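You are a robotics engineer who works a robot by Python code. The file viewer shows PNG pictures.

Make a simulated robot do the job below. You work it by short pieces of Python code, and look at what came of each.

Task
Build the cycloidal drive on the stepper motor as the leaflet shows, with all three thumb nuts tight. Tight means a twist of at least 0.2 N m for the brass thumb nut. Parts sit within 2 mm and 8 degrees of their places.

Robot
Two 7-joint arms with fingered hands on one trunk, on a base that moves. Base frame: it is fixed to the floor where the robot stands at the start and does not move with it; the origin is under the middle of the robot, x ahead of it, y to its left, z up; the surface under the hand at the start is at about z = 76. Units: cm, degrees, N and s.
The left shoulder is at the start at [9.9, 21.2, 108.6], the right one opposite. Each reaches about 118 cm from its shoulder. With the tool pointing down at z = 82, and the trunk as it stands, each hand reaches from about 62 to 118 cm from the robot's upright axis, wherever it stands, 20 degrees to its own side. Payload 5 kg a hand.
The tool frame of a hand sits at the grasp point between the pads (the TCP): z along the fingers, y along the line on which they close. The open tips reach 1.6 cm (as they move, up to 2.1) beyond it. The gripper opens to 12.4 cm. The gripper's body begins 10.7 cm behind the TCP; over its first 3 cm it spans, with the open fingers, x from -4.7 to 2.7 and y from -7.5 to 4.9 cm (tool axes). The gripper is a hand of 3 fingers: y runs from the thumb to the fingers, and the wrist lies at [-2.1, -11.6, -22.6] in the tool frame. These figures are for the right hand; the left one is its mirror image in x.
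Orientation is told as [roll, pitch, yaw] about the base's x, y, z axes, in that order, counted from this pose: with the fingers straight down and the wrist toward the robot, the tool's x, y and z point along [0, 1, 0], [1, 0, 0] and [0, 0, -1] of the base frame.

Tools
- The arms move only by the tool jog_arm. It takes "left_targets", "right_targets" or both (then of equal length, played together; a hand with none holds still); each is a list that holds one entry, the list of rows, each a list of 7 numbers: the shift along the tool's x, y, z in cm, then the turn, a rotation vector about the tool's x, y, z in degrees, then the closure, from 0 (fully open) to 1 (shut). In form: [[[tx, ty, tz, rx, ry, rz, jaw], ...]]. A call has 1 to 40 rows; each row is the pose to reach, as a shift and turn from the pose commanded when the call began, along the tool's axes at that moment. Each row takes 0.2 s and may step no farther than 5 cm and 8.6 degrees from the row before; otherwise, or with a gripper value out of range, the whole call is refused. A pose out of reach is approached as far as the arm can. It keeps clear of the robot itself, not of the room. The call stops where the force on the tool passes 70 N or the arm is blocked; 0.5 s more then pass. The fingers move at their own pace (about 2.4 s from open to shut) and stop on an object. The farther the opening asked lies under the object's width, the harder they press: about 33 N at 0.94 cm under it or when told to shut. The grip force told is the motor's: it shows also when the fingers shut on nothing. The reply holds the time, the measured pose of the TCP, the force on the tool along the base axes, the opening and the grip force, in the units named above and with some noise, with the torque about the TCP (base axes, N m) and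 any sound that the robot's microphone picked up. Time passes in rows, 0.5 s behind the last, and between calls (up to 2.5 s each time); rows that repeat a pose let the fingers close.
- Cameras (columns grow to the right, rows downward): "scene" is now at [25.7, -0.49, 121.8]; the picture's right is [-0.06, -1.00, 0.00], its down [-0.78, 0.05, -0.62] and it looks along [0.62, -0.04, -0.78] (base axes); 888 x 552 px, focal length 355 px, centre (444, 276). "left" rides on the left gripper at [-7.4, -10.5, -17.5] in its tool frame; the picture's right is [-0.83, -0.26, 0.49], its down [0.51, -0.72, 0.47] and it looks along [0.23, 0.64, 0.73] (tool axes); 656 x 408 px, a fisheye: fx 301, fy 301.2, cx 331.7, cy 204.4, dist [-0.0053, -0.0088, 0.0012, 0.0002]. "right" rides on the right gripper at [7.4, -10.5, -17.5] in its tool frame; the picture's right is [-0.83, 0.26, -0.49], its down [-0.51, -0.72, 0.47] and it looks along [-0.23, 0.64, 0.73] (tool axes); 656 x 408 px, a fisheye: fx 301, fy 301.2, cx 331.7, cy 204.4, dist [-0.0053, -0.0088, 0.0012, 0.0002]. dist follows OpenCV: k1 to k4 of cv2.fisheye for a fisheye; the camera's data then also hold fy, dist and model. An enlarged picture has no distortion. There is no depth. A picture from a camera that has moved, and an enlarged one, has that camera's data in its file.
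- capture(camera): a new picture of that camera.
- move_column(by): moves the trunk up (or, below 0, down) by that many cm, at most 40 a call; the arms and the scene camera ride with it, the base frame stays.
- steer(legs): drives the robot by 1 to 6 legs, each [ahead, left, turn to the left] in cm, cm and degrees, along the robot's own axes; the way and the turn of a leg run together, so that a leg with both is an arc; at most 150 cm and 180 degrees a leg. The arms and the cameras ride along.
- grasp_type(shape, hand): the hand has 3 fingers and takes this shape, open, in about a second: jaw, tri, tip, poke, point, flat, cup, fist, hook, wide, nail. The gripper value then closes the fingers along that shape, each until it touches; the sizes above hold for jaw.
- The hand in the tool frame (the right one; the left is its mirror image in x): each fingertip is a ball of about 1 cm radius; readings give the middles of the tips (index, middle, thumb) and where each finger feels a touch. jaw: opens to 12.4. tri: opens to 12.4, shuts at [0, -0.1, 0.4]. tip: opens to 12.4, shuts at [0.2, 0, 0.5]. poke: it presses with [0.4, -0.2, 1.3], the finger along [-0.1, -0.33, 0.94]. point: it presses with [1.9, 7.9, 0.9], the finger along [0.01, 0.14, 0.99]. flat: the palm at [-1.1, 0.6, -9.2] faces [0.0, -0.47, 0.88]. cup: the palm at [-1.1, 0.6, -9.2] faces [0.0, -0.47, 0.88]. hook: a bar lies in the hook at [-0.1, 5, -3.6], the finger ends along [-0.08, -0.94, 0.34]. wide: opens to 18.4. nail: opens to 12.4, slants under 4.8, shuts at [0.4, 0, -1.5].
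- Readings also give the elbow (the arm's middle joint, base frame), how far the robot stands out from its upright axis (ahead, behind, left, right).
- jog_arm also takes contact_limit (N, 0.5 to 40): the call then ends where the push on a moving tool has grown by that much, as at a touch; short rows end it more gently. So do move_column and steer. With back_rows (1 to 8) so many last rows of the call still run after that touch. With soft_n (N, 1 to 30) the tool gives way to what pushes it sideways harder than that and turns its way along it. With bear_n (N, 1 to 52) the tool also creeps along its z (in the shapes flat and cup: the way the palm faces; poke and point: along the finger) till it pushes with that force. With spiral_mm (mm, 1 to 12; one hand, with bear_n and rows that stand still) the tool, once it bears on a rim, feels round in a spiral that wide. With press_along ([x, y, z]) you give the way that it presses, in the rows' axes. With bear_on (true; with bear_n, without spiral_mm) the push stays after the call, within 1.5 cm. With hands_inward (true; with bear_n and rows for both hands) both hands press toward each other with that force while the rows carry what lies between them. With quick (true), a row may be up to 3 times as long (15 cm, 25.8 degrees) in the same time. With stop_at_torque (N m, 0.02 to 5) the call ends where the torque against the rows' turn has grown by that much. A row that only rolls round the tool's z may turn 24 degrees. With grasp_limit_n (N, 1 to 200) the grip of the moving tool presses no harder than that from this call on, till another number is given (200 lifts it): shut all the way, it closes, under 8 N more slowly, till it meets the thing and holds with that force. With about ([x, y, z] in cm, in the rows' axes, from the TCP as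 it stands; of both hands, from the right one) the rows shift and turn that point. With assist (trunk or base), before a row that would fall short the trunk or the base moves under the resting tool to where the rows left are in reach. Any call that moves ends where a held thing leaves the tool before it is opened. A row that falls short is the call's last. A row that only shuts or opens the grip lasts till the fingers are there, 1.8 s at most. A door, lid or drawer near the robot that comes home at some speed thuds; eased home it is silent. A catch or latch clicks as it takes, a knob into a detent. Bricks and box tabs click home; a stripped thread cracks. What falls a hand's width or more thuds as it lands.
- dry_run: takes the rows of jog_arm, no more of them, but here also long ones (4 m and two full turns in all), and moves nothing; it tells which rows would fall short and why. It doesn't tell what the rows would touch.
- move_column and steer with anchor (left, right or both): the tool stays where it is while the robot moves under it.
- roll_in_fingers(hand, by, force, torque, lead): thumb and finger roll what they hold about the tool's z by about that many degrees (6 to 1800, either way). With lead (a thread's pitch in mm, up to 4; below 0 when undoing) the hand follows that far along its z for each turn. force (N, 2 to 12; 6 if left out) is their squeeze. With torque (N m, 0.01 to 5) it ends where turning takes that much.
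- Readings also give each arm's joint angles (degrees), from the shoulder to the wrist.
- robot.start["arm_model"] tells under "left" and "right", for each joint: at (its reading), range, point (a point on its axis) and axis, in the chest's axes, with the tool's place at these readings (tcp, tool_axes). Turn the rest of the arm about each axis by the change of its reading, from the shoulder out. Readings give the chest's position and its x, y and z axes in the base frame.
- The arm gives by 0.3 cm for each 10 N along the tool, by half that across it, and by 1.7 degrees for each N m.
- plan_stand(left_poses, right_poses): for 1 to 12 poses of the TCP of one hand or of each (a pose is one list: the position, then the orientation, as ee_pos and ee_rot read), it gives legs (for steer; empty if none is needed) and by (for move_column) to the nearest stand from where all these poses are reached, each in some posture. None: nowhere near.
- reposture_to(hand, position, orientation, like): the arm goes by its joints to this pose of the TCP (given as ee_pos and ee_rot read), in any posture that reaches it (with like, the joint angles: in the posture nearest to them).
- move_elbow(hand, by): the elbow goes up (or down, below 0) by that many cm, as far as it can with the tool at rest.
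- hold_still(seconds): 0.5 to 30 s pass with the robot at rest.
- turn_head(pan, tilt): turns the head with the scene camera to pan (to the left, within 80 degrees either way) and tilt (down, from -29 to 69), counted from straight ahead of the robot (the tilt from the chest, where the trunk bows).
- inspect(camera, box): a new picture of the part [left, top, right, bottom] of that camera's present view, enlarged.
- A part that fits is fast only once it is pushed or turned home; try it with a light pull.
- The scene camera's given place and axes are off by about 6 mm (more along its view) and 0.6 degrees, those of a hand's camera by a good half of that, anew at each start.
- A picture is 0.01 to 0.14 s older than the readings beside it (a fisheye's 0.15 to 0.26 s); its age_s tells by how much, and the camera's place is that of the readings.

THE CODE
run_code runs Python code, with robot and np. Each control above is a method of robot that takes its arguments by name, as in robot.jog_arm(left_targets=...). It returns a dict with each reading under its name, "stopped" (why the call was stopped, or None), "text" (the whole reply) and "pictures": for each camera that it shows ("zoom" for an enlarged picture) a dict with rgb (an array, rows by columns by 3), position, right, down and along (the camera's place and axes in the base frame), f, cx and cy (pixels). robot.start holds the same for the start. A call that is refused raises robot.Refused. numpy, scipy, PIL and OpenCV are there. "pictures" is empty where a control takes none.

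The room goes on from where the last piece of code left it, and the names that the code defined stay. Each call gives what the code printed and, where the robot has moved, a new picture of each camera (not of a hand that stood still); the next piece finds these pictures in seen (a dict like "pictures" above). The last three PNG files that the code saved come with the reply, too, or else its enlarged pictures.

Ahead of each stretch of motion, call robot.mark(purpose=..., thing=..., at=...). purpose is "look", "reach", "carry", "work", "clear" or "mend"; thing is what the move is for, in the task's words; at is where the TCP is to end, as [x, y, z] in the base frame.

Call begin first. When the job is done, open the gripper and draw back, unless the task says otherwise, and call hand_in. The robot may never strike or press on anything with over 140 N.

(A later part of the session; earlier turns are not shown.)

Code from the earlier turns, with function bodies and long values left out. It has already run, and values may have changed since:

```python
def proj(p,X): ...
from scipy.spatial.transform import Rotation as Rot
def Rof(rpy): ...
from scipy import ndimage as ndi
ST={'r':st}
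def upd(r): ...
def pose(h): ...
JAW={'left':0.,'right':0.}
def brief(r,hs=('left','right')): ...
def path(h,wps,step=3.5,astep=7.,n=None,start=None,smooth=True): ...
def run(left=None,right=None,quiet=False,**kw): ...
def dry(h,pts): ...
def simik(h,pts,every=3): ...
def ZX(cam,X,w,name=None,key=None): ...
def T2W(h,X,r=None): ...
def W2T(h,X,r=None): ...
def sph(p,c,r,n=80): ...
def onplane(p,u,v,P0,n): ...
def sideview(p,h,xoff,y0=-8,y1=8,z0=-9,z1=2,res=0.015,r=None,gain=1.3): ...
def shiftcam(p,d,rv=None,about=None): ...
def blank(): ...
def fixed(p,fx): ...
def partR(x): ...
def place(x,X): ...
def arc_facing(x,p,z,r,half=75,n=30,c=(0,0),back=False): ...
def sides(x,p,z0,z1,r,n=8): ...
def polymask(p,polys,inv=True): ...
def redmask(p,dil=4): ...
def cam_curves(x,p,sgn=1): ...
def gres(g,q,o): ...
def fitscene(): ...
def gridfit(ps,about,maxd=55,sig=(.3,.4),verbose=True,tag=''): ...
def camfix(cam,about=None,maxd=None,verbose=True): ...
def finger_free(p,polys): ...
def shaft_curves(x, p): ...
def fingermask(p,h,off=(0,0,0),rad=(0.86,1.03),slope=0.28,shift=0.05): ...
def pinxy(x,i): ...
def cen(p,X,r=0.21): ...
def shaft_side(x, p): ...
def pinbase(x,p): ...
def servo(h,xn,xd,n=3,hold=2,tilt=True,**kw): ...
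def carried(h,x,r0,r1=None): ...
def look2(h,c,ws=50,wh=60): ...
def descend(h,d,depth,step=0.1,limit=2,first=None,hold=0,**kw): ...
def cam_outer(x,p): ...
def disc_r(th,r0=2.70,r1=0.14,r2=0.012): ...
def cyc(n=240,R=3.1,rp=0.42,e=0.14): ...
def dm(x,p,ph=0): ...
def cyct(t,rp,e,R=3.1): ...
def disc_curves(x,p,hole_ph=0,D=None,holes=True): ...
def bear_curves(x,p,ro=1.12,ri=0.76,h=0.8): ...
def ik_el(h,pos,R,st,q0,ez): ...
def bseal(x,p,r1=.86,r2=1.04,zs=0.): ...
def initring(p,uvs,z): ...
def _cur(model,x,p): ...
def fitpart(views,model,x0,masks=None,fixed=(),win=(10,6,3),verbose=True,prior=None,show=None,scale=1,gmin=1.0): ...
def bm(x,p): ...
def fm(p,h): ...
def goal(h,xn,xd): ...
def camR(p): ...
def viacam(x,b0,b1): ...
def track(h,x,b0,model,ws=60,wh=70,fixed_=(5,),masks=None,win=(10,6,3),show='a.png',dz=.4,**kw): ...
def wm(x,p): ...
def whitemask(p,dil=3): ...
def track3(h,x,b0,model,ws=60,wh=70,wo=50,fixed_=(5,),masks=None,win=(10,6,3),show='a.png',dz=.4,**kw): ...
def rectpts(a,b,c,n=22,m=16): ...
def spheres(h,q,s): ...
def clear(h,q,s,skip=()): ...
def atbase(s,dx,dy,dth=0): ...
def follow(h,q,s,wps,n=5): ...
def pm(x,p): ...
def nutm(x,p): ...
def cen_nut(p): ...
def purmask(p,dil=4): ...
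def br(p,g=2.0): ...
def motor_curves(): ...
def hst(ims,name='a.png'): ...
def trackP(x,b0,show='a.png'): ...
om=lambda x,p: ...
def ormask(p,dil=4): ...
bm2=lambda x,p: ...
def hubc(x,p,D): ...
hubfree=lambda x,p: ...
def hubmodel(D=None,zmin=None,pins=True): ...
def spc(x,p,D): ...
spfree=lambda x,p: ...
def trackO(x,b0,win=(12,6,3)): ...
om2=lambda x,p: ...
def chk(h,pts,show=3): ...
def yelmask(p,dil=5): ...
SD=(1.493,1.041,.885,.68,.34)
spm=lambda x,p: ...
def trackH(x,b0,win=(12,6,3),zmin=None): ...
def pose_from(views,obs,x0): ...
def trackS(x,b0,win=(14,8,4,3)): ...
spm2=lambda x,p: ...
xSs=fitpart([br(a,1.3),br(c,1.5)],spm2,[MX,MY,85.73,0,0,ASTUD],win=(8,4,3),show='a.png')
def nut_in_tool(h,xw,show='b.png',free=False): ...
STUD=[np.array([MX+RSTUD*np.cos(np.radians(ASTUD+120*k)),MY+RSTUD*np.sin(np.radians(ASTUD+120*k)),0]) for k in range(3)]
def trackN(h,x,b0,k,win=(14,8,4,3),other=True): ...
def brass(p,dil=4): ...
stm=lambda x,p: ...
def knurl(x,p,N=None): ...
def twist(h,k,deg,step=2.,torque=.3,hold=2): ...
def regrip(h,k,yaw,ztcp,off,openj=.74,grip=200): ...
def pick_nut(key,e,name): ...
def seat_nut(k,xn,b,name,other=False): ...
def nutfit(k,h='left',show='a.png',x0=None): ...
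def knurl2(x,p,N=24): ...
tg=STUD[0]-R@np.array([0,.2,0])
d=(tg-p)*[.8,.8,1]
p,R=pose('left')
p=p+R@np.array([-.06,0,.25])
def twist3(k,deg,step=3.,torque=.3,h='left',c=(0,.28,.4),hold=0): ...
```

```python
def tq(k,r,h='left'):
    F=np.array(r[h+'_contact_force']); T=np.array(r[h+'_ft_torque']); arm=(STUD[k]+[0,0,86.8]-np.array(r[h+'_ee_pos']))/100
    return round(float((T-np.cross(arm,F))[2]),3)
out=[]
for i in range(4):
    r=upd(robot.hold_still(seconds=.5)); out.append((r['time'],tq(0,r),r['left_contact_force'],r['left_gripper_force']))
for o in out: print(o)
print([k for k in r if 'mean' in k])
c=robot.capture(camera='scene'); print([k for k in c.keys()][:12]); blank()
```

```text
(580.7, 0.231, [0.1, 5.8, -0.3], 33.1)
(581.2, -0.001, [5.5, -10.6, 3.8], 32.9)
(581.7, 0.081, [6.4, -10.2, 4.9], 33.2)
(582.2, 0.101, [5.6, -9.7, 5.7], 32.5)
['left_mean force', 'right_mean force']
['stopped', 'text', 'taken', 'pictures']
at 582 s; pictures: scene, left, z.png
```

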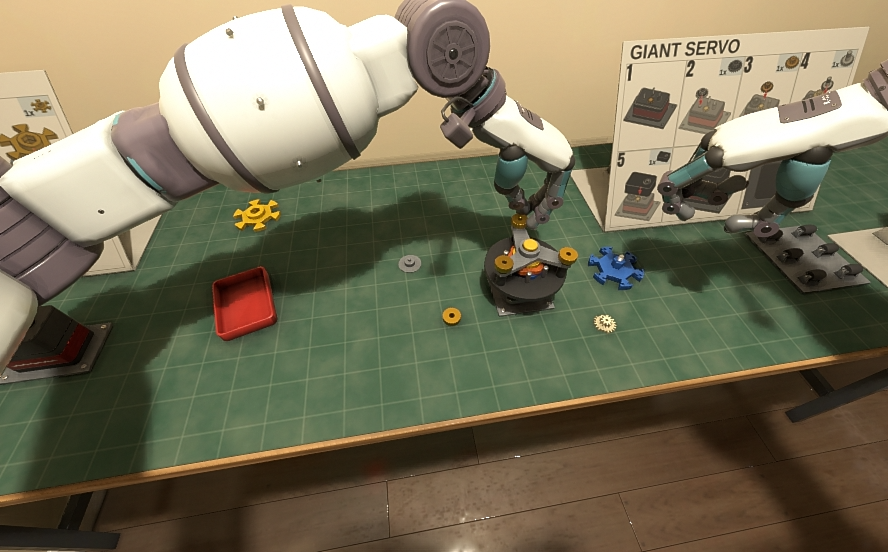

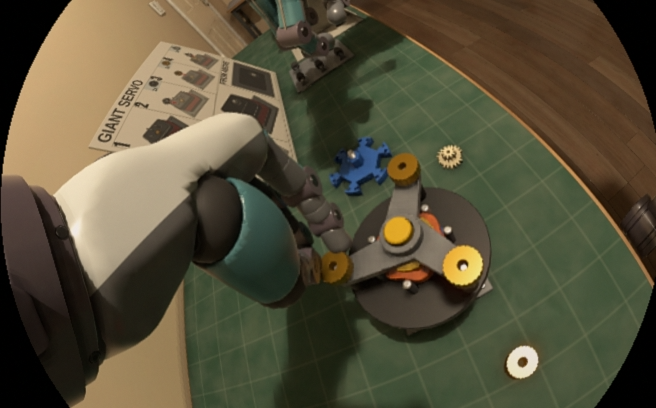

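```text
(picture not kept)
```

```python
brief(ST['r'],['left'])
x,vs=nutfit(0)
```

```text
t 582.2 stopped: None
left pos [61.65, -18.84, 87.31] rot [0.5, -0.4, -93.7] F [5.6, -9.7, 5.7] T [-0.03, -0.2, 0.1] w 0.21 g 32.5
   tips [[-1.24, 1.17, 0.53], [1.61, 0.94, 0.5], [1.2, 0.41, -0.37]] q [112.6, 18.6, -76.0, 103.6, 87.5, -65.4, -12.1] elbow [55.55, 35.07, 101.18]
   left_mean force : [5.34, -11.43, 5.16]
   left_touch : [[-0.94, 0.64, 0.45], None, None]
   right_mean force : [-0.23, -0.01, -0.01]
fit [(61.413), (-18.412), (87.019), (0.0), (0.0), (0.0), (1.22), (0.348), (0.89)] n [89, 99, 31] med 0.93 sd [0.   0.   0.01]
in tool [-0.13 -0.17  0.26] raw [-0.27 -0.41  0.29] knurl [(4.9, 111), (4.8, 163), (3.9, 252)]
at 582 s; pictures: a.png
```

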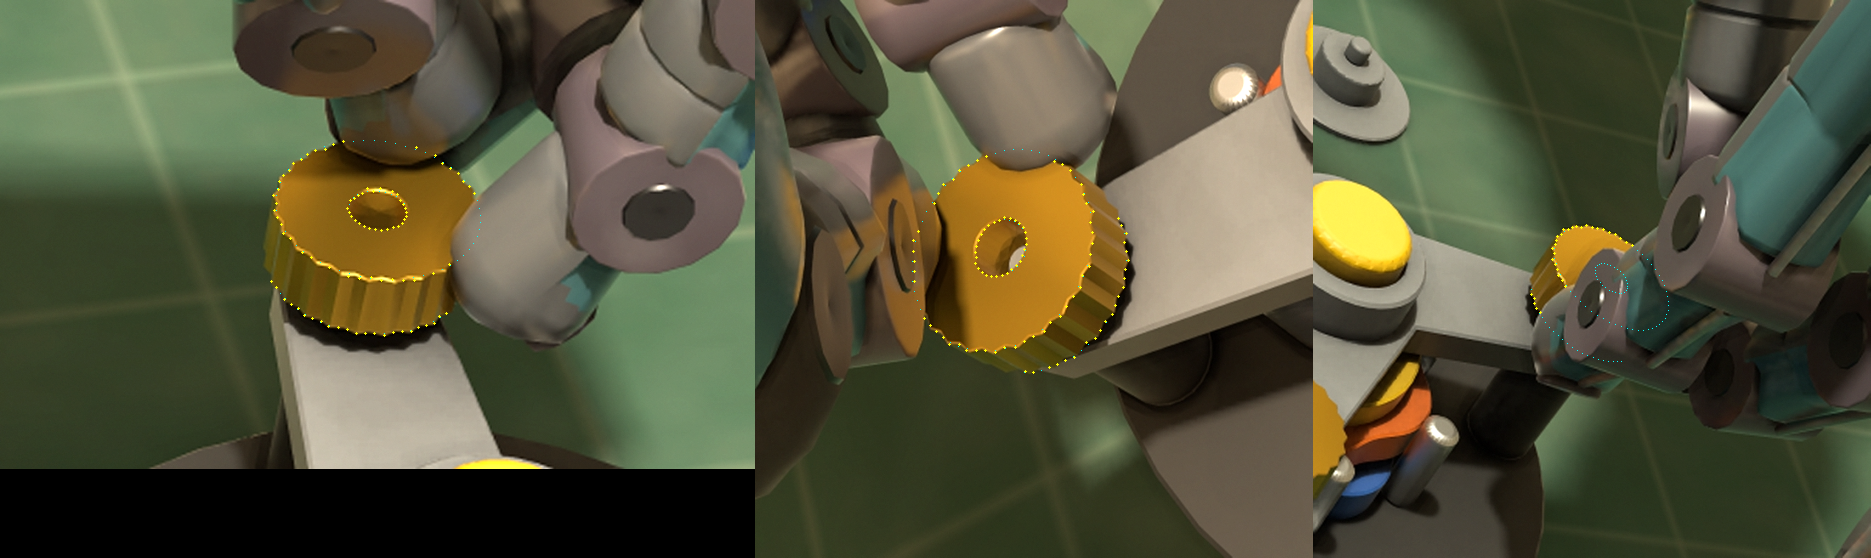

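```python
def Rtw(yaw,tilt=-4): return Rof([0,0,yaw])@Rot.from_euler('x',tilt,degrees=True).as_matrix()
def ptw(k,R,zc=86.55,off=(-.05,.25,.4)): return STUD[k]+[0,0,zc]-R@np.array(off)
p,R=pose('left'); R2=Rtw(-66); p2=ptw(0,R2); print(p2)
robot.mark(purpose='mend',thing='first brass thumb nut',at=list(map(float,p2)))
r=run(left=[(p+[0,0,.35],R,.9),(p+[0,0,.35],R,.70),(p+[0,0,.35],R,.70)],quiet=True); print(r['left_ee_pos'],r['left_contact_force'],r['left_fingertips'])
pL=path('left',[(p2+[0,0,.3],R2,.7),(p2,R2,.7)])
r=run(left=pL+[pL[-1]]*2,contact_limit=4)
x,vs=nutfit(0)
```

```text
[ 61.34 -18.14  86.93]
[61.73, -18.32, 87.24] [0.9, 0.1, 0.1] [[-1.32, 2.84, 0.48], [1.22, 2.84, 0.5], [0.03, -3.04, 0.34]]
t 585.5 stopped: None
left pos [61.08, -17.98, 87.06] rot [0.1, -3.7, -66.0] F [0.5, 0.7, 0.5] T [0.02, -0.02, 0.0] w 3.94 g 0.1
   tips [[-1.32, 2.84, 0.48], [1.22, 2.84, 0.5], [0.03, -3.04, 0.34]] q [111.5, 22.0, -77.7, 114.2, 63.9, -64.6, 26.3] elbow [54.23, 38.29, 100.51]
   left_mean force : [-0.05, -0.07, -0.23]
   right_mean force : [-0.1, 0.25, 0.0]
   left joints allow a turn about the tool's z of : [190.0, -140.0]
fit [(61.408), (-18.409), (87.02), (0.0), (0.0), (0.0), (1.22), (0.348), (0.89)] n [108, 110, 109] med 0.81 sd [0. 0. 0.]
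in tool [0.1  0.71 0.22] raw [0.13 0.52 0.07] knurl [(4.6, 611), (4.6, 558), (4.8, 499)]
at 586 s; pictures: scene, left, a.png
```

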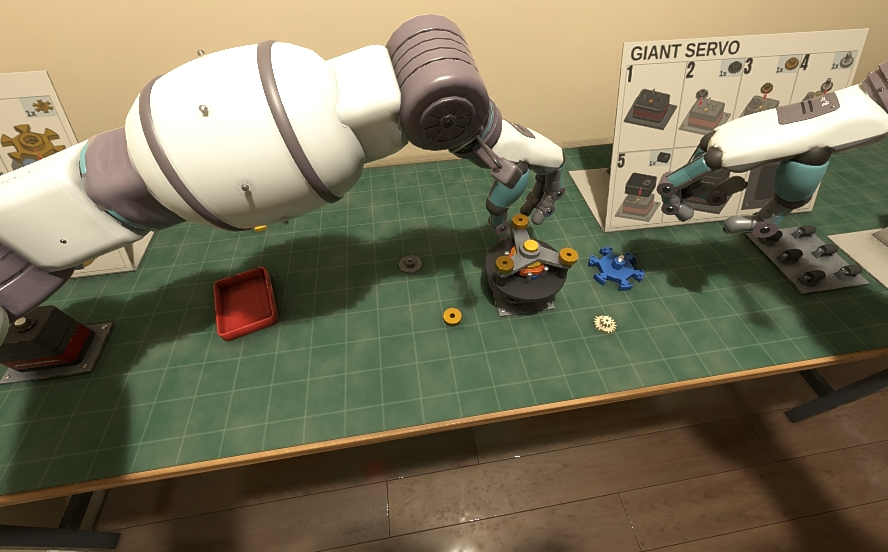

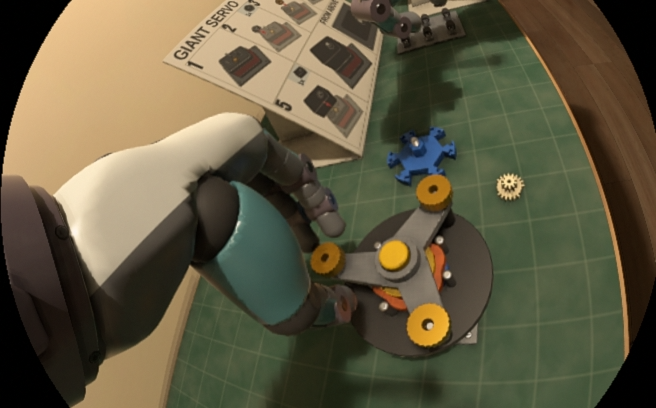

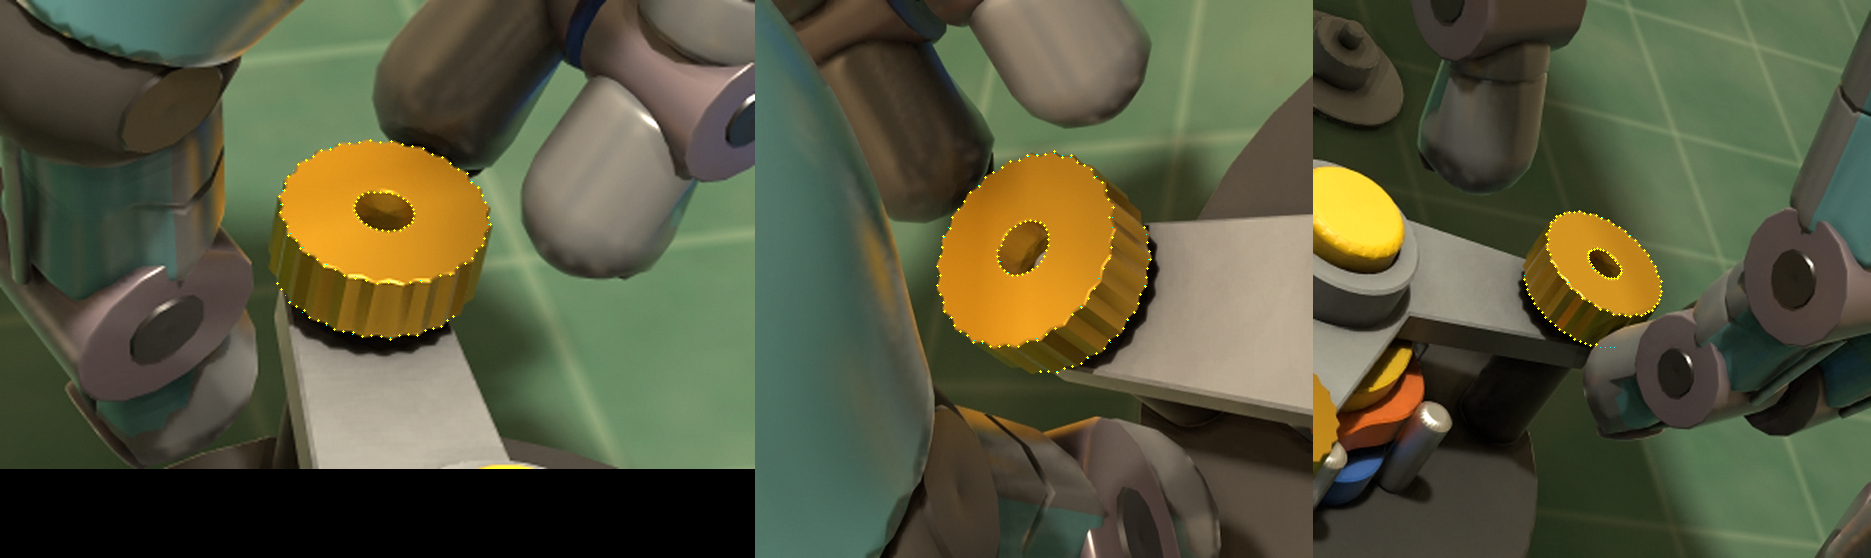

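```python
p,R=pose('left'); p=p+R@np.array([0.03,.17,.2])
robot.mark(purpose='work',thing='first brass thumb nut',at=list(map(float,p)))
r=run(left=[(p,R,.74)]+[(p,R,1)]*8,grasp_limit_n=200)
x,vs=nutfit(0)
def twistv(k,deg,step=3.,torque=.3,c=(-.03,.25,.35),shift=(0,0,0),hold=0):
    p,R=pose('left'); ax=R.T@np.array([0,0,-1.]); an=np.arange(step,deg+1e-6,step); sh=R.T@np.array(shift,float)
    rws=[[*map(float,sh*min(1,2*a_/deg)),*map(float,ax*a_),1] for a_ in an]; rws+=[rws[-1]]*hold
    r=upd(robot.jog_arm(left_targets=[rws],about=list(map(float,c)),stop_at_torque=torque))
    print('t',r['time'],'stop',r['stopped'],'yaw',r['left_ee_rot'][2],'F',r['left_contact_force'],'twist',tq(k,r),'g',r['left_gripper_force'],'tips',r['left_fingertips'],'touch',r.get('left_touch')); return r
```

```text
t 588.8 stopped: None
left pos [60.42, -17.87, 87.43] rot [0.0, -3.5, -66.4] F [-18.9, 13.7, 9.0] T [0.07, 0.15, -0.03] w 0.19 g 33.0
   tips [[-1.19, 0.55, 0.27], [1.35, -0.67, -0.44], [-0.42, -0.31, 0.0]] q [111.6, 21.9, -77.6, 114.5, 64.5, -64.9, 26.2] elbow [54.19, 38.02, 100.48]
   left_mean force : [-5.36, 8.38, 4.38]
   left_touch : [None, [0.92, -0.33, 0.4], [-0.32, 0.02, 0.53]]
   right_mean force : [0.04, 0.01, 0.04]
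   left joints allow a turn about the tool's z of : [190.0, -140.0]
fit [(61.462), (-18.403), (86.998), (0.0), (0.0), (0.0), (1.22), (0.348), (0.89)] n [4, 5, 21] med 0.68 sd [0.02 0.01 0.01]
in tool [0.8  1.16 0.48] raw [0.74 0.88 0.49] knurl [(0.0, 0), (-1.6, 25), (0.0, 0)]
at 589 s; pictures: scene, left, a.png
```

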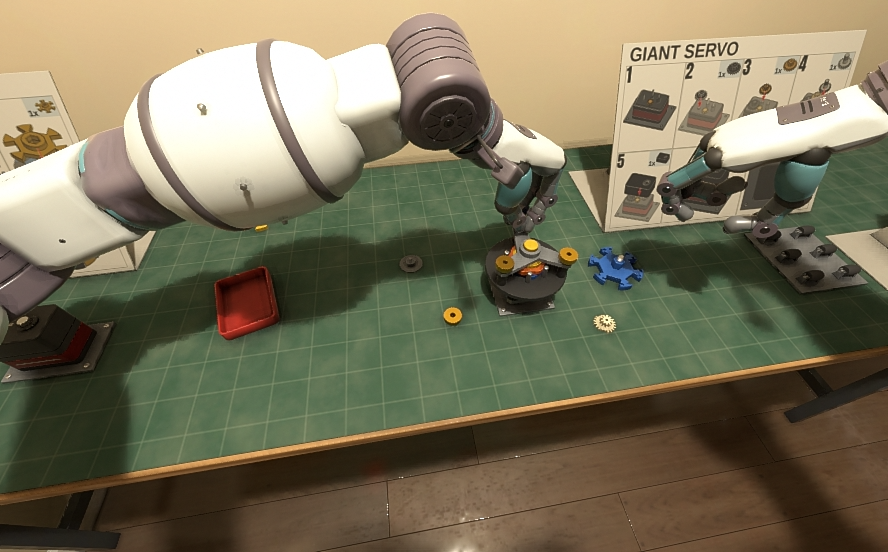

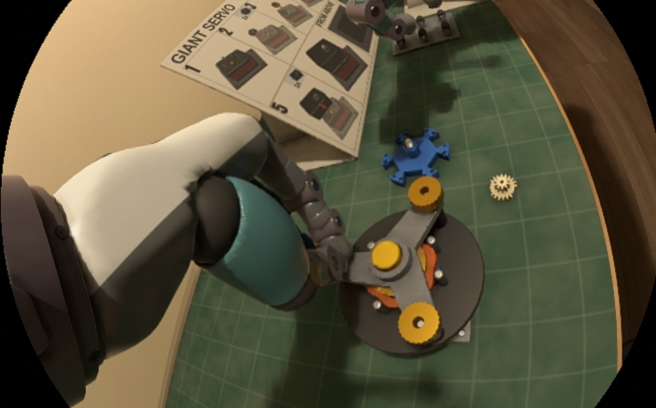

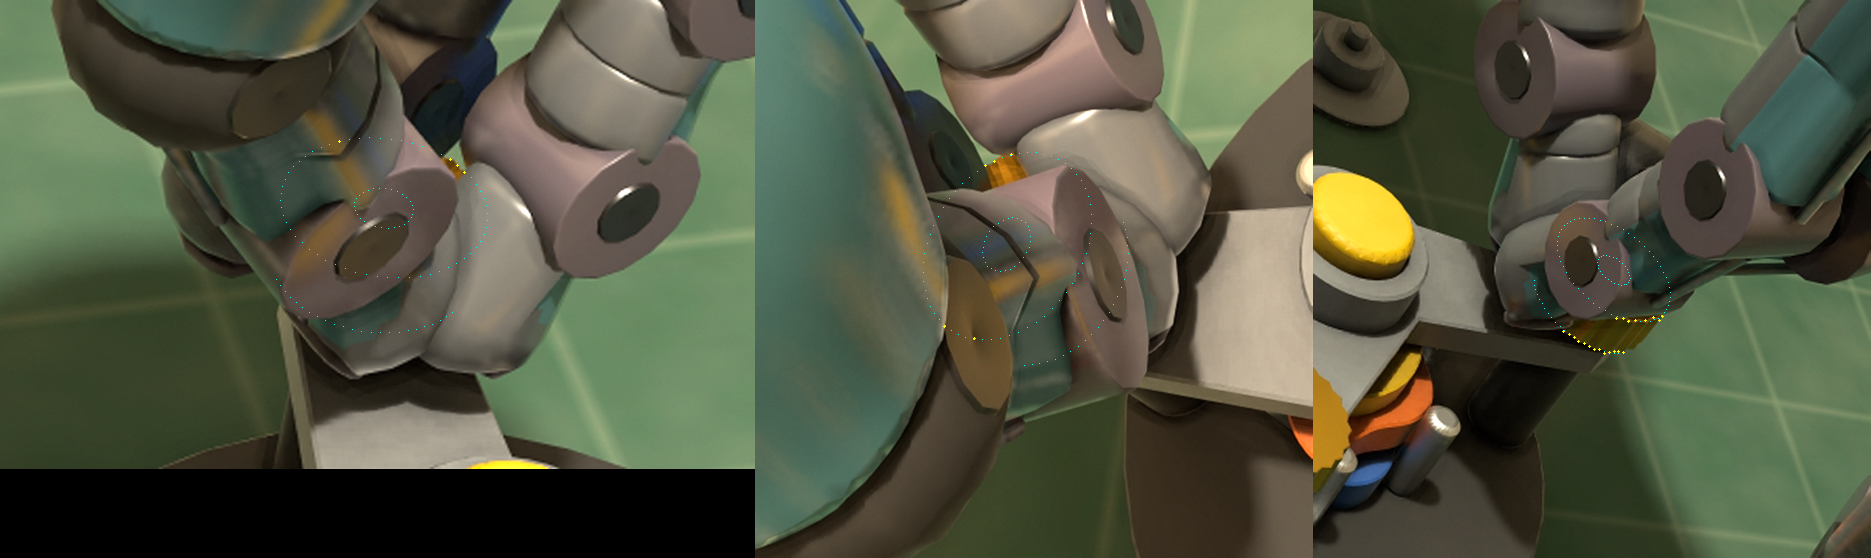

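```python
from PIL import Image
c=STUD[0]+[0,0,86.8]
ims=[ZX('scene',c,100),ZX('left',c,140),ZX('right',c,100)]
H=420
row=np.hstack([np.array(Image.fromarray(v['rgb']).resize((int(v['rgb'].shape[1]*H/v['rgb'].shape[0]),H))) for v in ims])
Image.fromarray(row).save('a.png'); print(row.shape)
```

```text
(420, 1515, 3)
at 589 s; pictures: a.png
```

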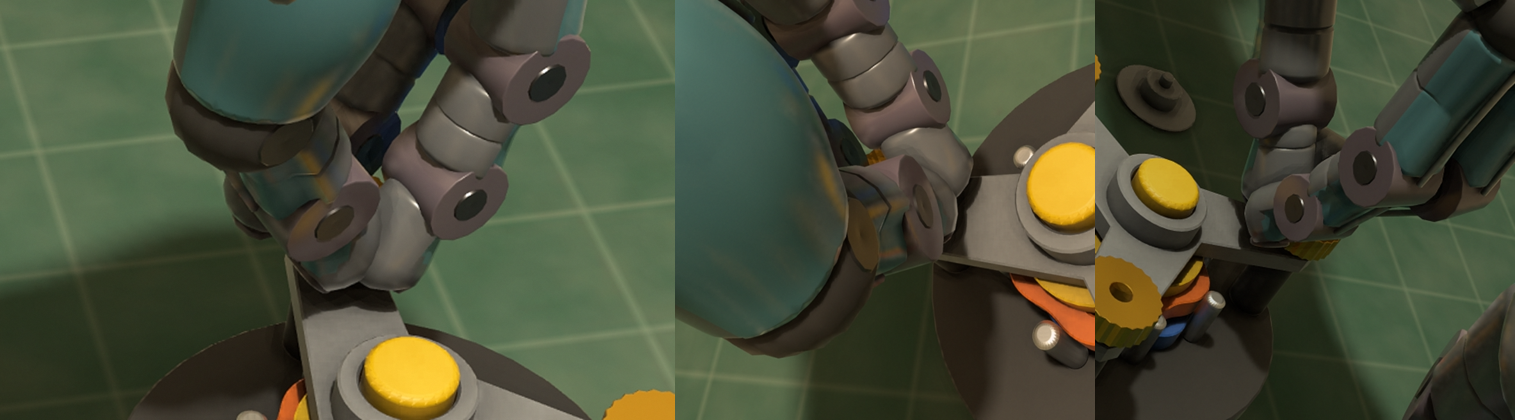

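```python
robot.mark(purpose='mend',thing='first thumb nut: free the slipped fingers',at=[60.6,-18.0,90.0])
p,R=pose('left')
# rows count from the commanded pose (about 0.9,-0.3,-0.6 from the measured one)
pts=[(p+[-.5,.2,.5],R,1),(p+[-.7,.2,1.3],R,.9),(p+[-.7,.2,2.3],R,.75),(p+[-.7,.1,3.1],R,.68),(p+[-.7,.1,3.2],R,.68)]
r=run(left=pts)
x,vs=nutfit(0)
```

```text
t 590.3 stopped: None
left pos [60.59, -17.93, 89.94] rot [0.2, -3.5, -66.2] F [0.4, 0.1, -0.9] T [0.0, 0.01, -0.01] w 3.61 g 0.1
   tips [[-1.09, 2.83, 0.53], [1.14, 2.9, 0.37], [0.0, -3.01, 0.42]] q [114.0, 21.7, -76.4, 115.0, 66.4, -66.2, 27.2] elbow [54.71, 38.25, 102.31]
   left joints allow a turn about the tool's z of : [190.0, -140.0]
fit [(61.416), (-18.41), (87.02), (0.0), (0.0), (0.0), (1.22), (0.348), (0.89)] n [97, 87, 98] med 0.82 sd [0. 0. 0.]
in tool [0.63 0.84 3.11] raw [0.55 0.59 2.96] knurl [(-0.6, 522), (-0.6, 512), (-0.7, 231)]
at 590 s; pictures: scene, left, a.png
```

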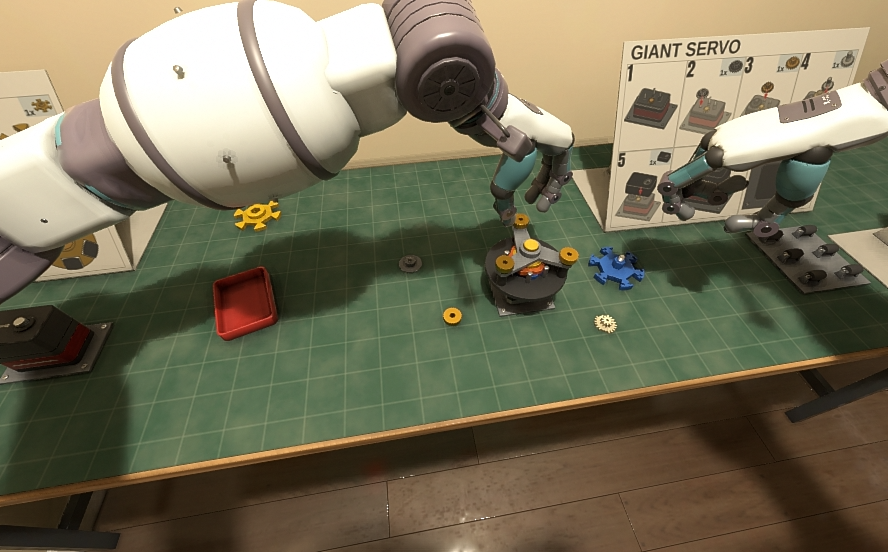

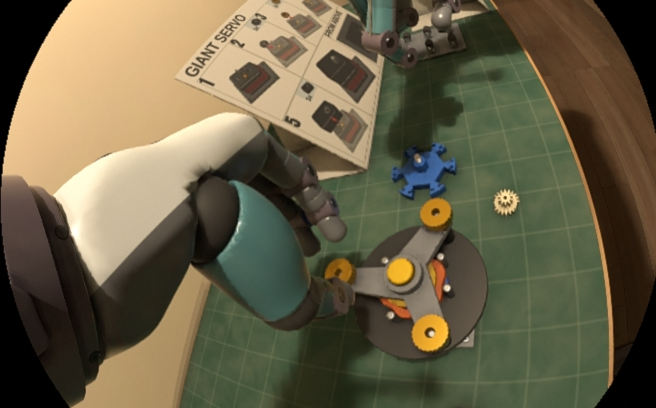

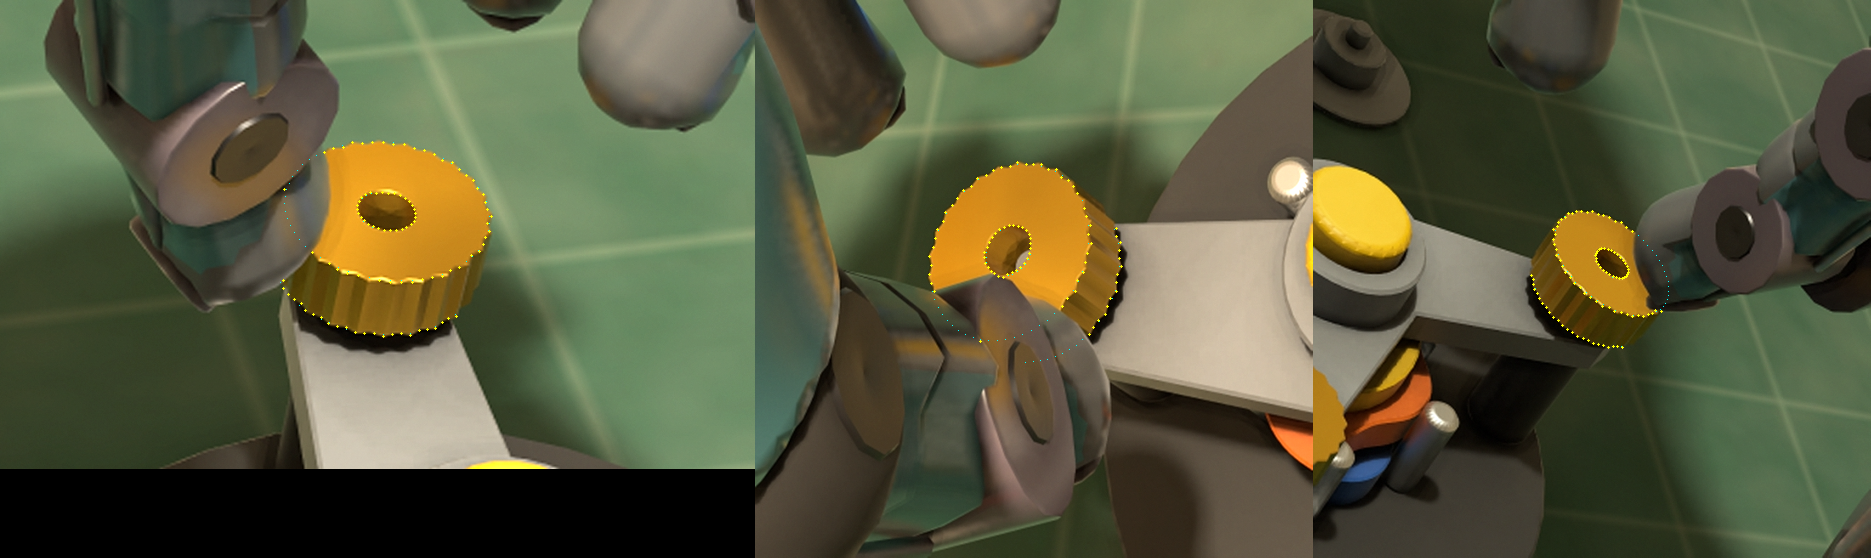

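```python
for i in range(4):
    q=robot.capture(camera='scene'); print(list(q.keys())[:8],q.get('time'),q.get('left_ft_torque'),q.get('left_contact_force'))
print(q['text'][:600])
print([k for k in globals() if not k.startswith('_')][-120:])
```

```text
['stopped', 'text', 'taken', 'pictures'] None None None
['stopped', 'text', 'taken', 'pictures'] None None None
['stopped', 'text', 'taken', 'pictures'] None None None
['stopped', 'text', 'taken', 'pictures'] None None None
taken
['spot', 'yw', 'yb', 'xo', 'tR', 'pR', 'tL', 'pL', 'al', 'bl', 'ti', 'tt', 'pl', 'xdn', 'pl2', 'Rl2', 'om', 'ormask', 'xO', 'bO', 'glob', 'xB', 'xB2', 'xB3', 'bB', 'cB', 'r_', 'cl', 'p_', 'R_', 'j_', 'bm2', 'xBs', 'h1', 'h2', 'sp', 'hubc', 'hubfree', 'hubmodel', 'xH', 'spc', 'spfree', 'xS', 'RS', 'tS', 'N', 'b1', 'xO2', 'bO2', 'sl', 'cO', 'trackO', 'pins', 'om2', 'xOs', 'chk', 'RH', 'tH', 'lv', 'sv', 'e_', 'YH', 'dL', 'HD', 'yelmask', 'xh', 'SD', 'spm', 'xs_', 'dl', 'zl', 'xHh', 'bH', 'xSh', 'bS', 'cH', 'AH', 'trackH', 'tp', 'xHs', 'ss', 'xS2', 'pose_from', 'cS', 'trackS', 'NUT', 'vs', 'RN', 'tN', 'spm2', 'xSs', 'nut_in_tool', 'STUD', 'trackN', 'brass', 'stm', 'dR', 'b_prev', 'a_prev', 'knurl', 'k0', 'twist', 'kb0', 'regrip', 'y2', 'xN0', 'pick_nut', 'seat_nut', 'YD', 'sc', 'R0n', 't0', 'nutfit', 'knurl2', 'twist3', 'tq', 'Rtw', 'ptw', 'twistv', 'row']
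at 590 s; pictures: none, as the robot has not moved
```

```python
print(SD); 
print(np.round(xSs,3))
c=STUD[2]+[0,0,86]
ims=[ZX('scene',c,50),ZX('left',c,80),ZX('right',c,70),ZX('left',STUD[1]+[0,0,86],90)]
H=420
row=np.hstack([np.array(Image.fromarray(v['rgb']).resize((int(v['rgb'].shape[1]*H/v['rgb'].shape[0]),H))) for v in ims])
Image.fromarray(row).save('a.png')
```

```text
(1.493, 1.041, 0.885, 0.68, 0.34)
[ 56.19 -18.06  85.73   0.06   0.09  -3.2 ]
at 590 s; pictures: a.png
```

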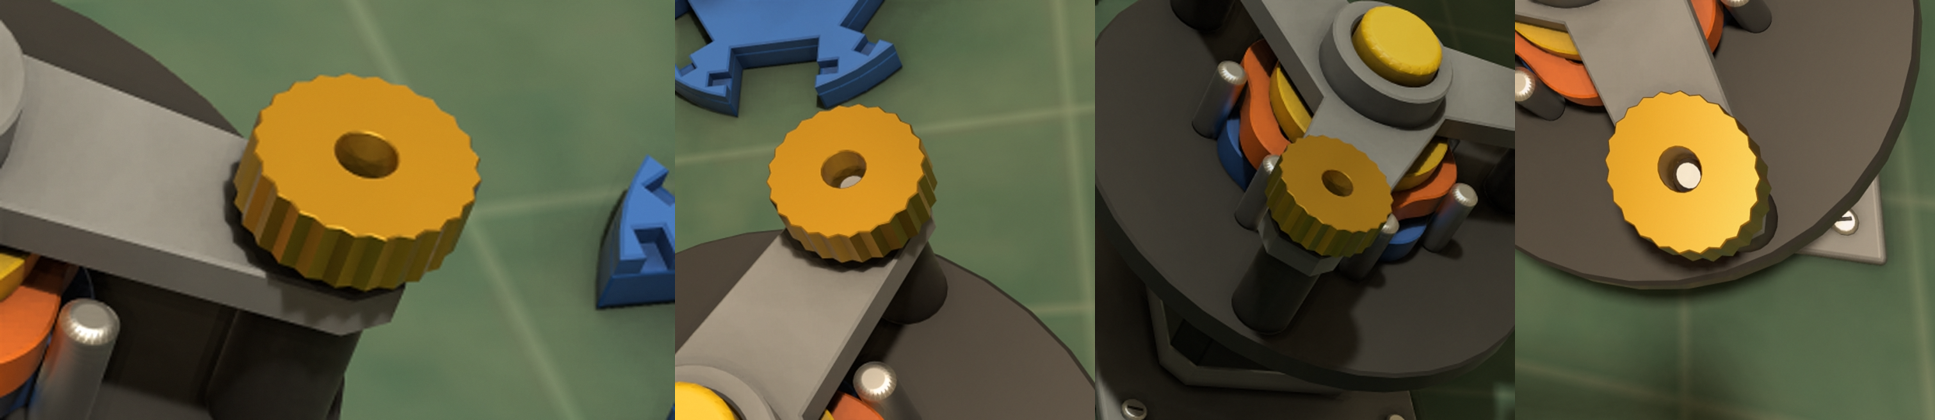

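```python
robot.mark(purpose='reach',thing='first thumb nut',at=[61.3,-18.2,86.75])
R2=Rof([0,0,-61]); tgt=STUD[0]+[0,0,86.75]-R2@np.array([0,.25,0])
p,R=pose('left')
pts=path('left',[(tgt+[-.1,.04,1.6],R2,.68),(tgt+[-.06,.02,0],R2,.68)],step=.8)
r=run(left=pts+[pts[-1]],contact_limit=8)
print('nut in tool',W2T('left',STUD[0]+[0,0,86.58]).round(2),r['left_touch'])
```

```text
t 592.3 stopped: None
left pos [61.32, -18.16, 86.79] rot [0.1, -0.1, -61.2] F [-0.3, -1.1, 0.4] T [0.0, -0.03, 0.02] w 3.9 g 0.1
   tips [[-1.18, 2.89, 0.5], [1.22, 3.08, 0.48], [0.0, -3.01, 0.42]] q [113.1, 20.0, -78.5, 113.2, 63.1, -69.1, 32.0] elbow [54.94, 36.54, 101.52]
   left joints allow a turn about the tool's z of : [200.0, -140.0]
Traceback (most recent call last):
  File "code195", line 6, in <module>
    print('nut in tool',W2T('left',STUD[0]+[0,0,86.58]).round(2),r['left_touch'])
                                                                 ~^^^^^^^^^^^^^^
KeyError: 'left_touch'
at 592 s; pictures: scene, left
```

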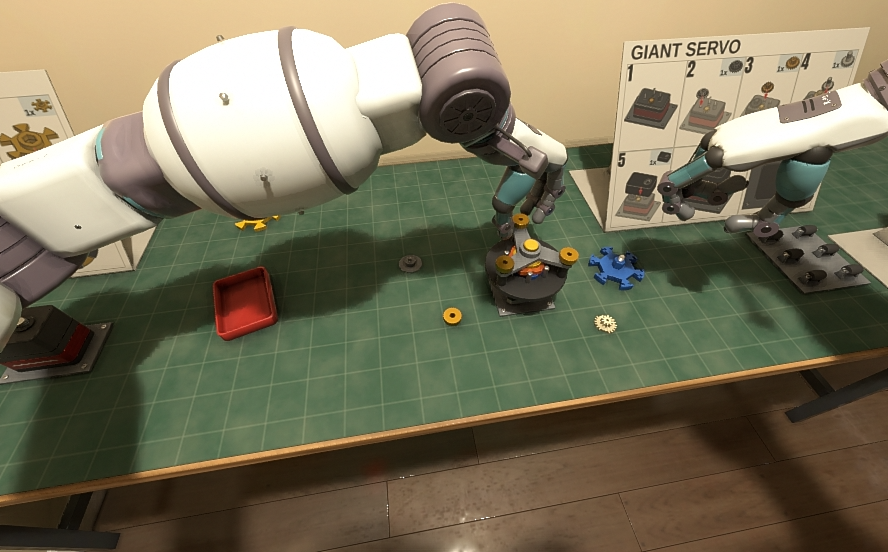

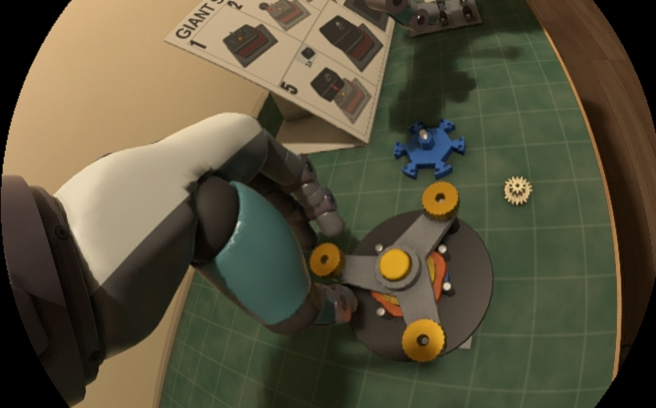

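```python
x,vs=nutfit(0)
```

```text
fit [(61.408), (-18.411), (87.025), (0.0), (0.0), (0.0), (1.22), (0.348), (0.89)] n [106, 111, 114] med 0.84 sd [0. 0. 0.]
in tool [ 0.02  0.61 -0.13] raw [-0.04  0.26 -0.23] knurl [(-0.5, 599), (-0.5, 639), (-0.4, 481)]
at 592 s; pictures: a.png
```

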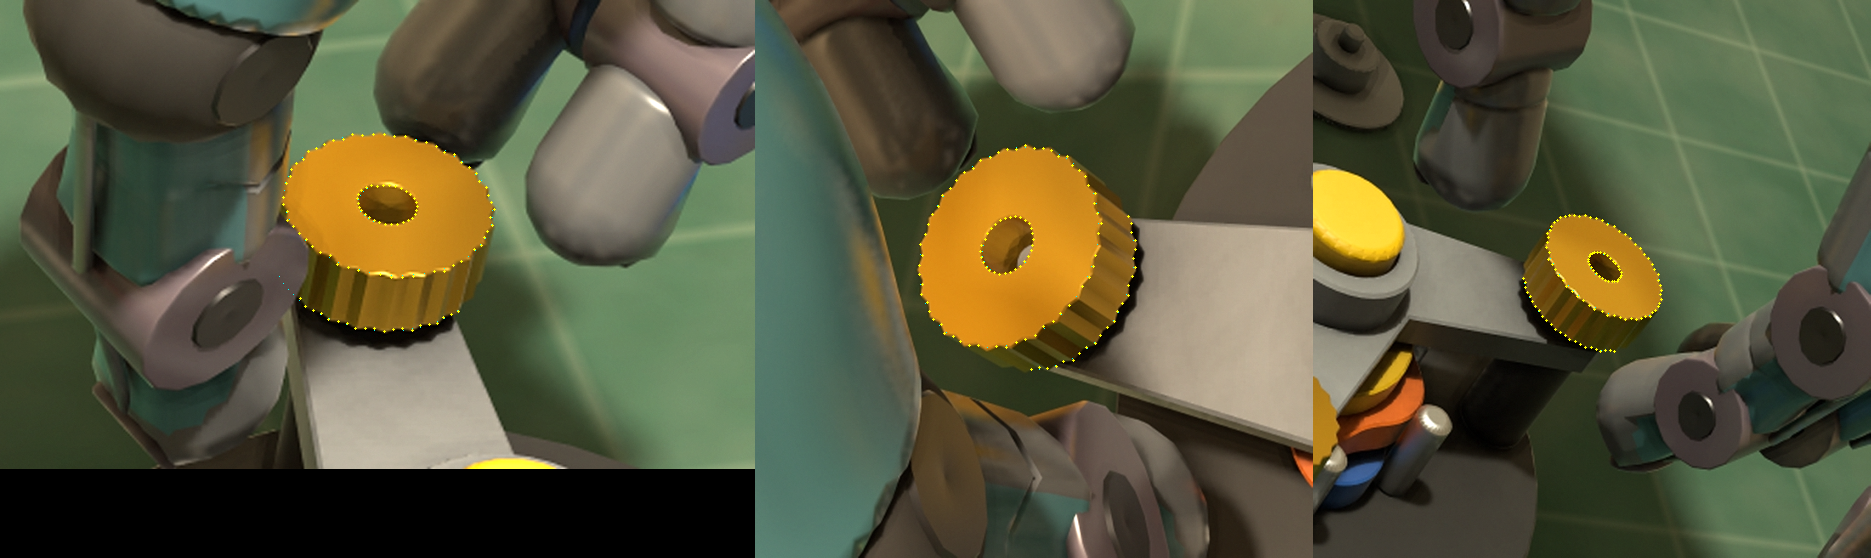

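```python
robot.mark(purpose='work',thing='first thumb nut: tighten',at=[61.35,-18.25,86.78])
def show(k,r,h='left'):
    p,R=pose(h); F=np.array(r[h+'_contact_force'])
    print('t',r['time'],r['stopped'],'pos',r[h+'_ee_pos'],r[h+'_ee_rot'],'Ftool',(R.T@F).round(1),'Fmean',(R.T@np.array(r.get(h+'_mean force',[0,0,0]))).round(1),'T',r[h+'_ft_torque'],'tq',tq(k,r,h),'w',r[h+'_width'],'g',r[h+'_gripper_force'])
    print('    tips',r[h+'_fingertips'],'touch',r.get(h+'_touch'),'nut raw',W2T(h,STUD[k]+[0,0,86.58]).round(2))
r=upd(robot.jog_arm(left_targets=[[[0,.06,0,0,0,0,.74]]+[[0,.06,0,0,0,0,1]]*4],grasp_limit_n=14)); JAW['left']=1
show(0,r)
```

```text
t 595.2 None pos [61.29, -18.15, 86.84] [0.2, -0.2, -61.2] Ftool [-0.6 -2.8 -1.8] Fmean [-0.2 -1.4 -0.8] T [-0.01, 0.05, 0.01] tq 0.012 w 1.39 g 14.0
    tips [[-1.28, 1.43, 0.33], [1.2, 1.43, 0.48], [-0.04, -1.41, 0.23]] touch [[-0.92, 1.13, 0.37], [0.88, 1.1, 0.41], [-0.06, -0.94, 0.05]] nut raw [-0.02  0.29  0.26]
at 595 s; pictures: scene, left
```

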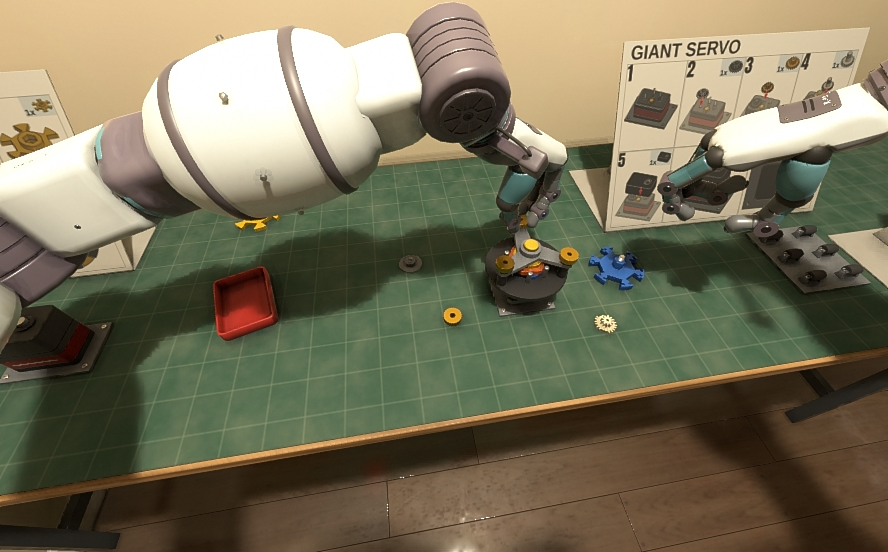

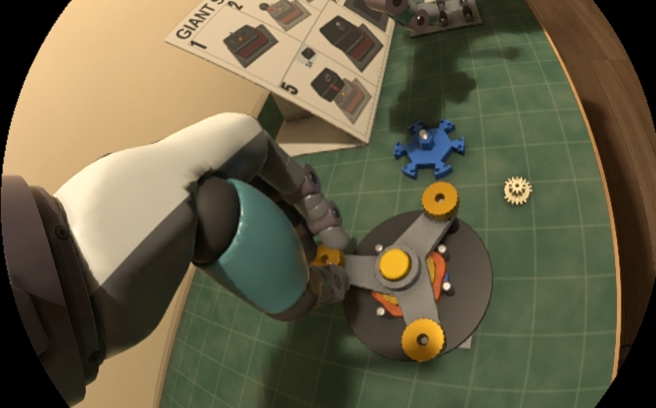

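```python
def peek(k,ws=(60,100,60)):
    c=STUD[k]+[0,0,86.6]
    ims=[ZX('scene',c,ws[0]),ZX('left',c,ws[1]),ZX('right',c,ws[2])]
    H=520
    Image.fromarray(np.hstack([np.array(Image.fromarray(v['rgb']).resize((int(v['rgb'].shape[1]*H/v['rgb'].shape[0]),H))) for v in ims])).save('a.png')
peek(0)
```

```text
at 595 s; pictures: a.png
```

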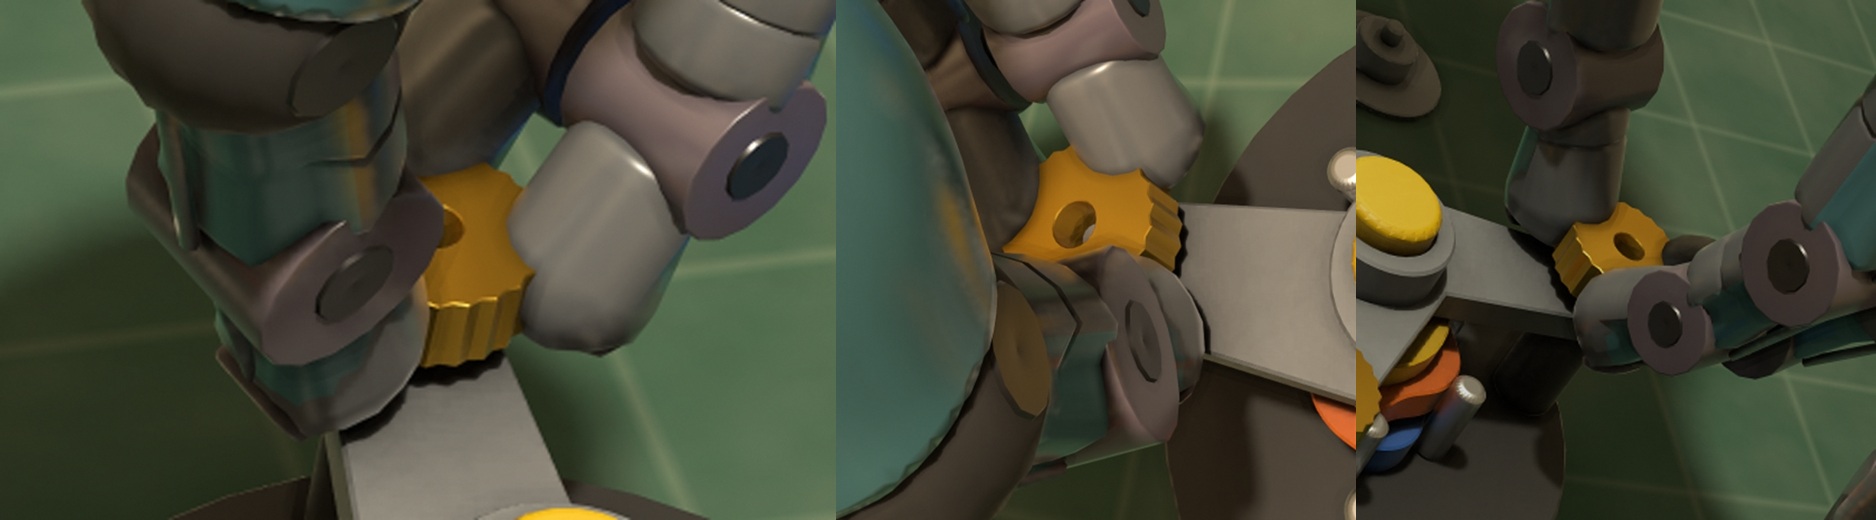

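```python
def circ3(r,h='left'):
    t=np.array(r[h+'_fingertips'],float)[:,:2]; A=2*(t[1:]-t[0]); b=(t[1:]**2).sum(1)-(t[0]**2).sum(); c=np.linalg.solve(A,b); return c,np.linalg.norm(t[0]-c)
def turn(k,angs,dz=0.,c=(-.04,.28,.3),h='left',lim=200,pre=0,hold=0,torque=.34):
    n=len(angs)+pre
    rws=[[0,0,float(dz*min(1,(i+1)/3)),0,0,float(([0]*pre+list(angs))[i]),1] for i in range(n)]; rws+=[rws[-1]]*hold
    r=upd(robot.jog_arm(**{h+'_targets':[rws]},about=list(map(float,c)),stop_at_torque=torque,grasp_limit_n=lim)); show(k,r,h); print('    circle',*[np.round(v,2) for v in circ3(r,h)]); return r
def ok(r,h='left'): return r[h+'_width']>.75 and np.linalg.norm(r[h+'_contact_force'])<14 and r['stopped'] is None
def letgo(h='left',j=.70):
    r=upd(robot.jog_arm(**{h+'_targets':[[[0,0,0,0,0,0,j]]]})); JAW[h]=j; return r
r=turn(0,[3,6,9,12,15],dz=.17,pre=1)
if ok(r): r=turn(0,[3,6,9,12,15])
r=letgo(); show(0,r)
x,vs=nutfit(0)
```

```text
t 596.9 None pos [60.63, -17.97, 87.39] [0.1, -0.2, -76.2] Ftool [-16.6 -21.9 -15.6] Fmean [0. 0. 0.] T [0.07, 0.32, 0.02] tq -0.021 w 0.31 g 31.2
    tips [[-1.13, 0.16, 0.07], [1.38, -0.48, -0.42], [-0.3, -0.49, -0.03]] touch [[-0.46, 0.26, 0.51], [1.01, -0.43, 0.1], [0.12, -0.27, 0.61]] nut raw [0.65 0.61 0.81]
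    circle [0.53 1.42] 2.08
t 599.2 None pos [60.32, -17.97, 87.37] [0.0, -0.2, -76.1] Ftool [-0.4 -0.4 -0.5] Fmean [-0.8 -4.4 -4.2] T [-0.01, -0.01, 0.03] tq 0.029 w 4.04 g 0.1
    tips [[-1.31, 2.78, 0.51], [1.21, 3.23, 0.6], [-0.04, -3.01, 0.26]] touch None nut raw [0.95 0.69 0.79]
fit [(61.414), (-18.412), (87.03), (0.0), (0.0), (0.0), (1.22), (0.348), (0.89)] n [110, 100, 82] med 0.93 sd [0. 0. 0.]
in tool [0.99 0.86 0.24] raw [0.96 0.69 0.34] knurl [(5.5, 708), (5.6, 408), (5.6, 358)]
at 599 s; pictures: scene, left, a.png
```

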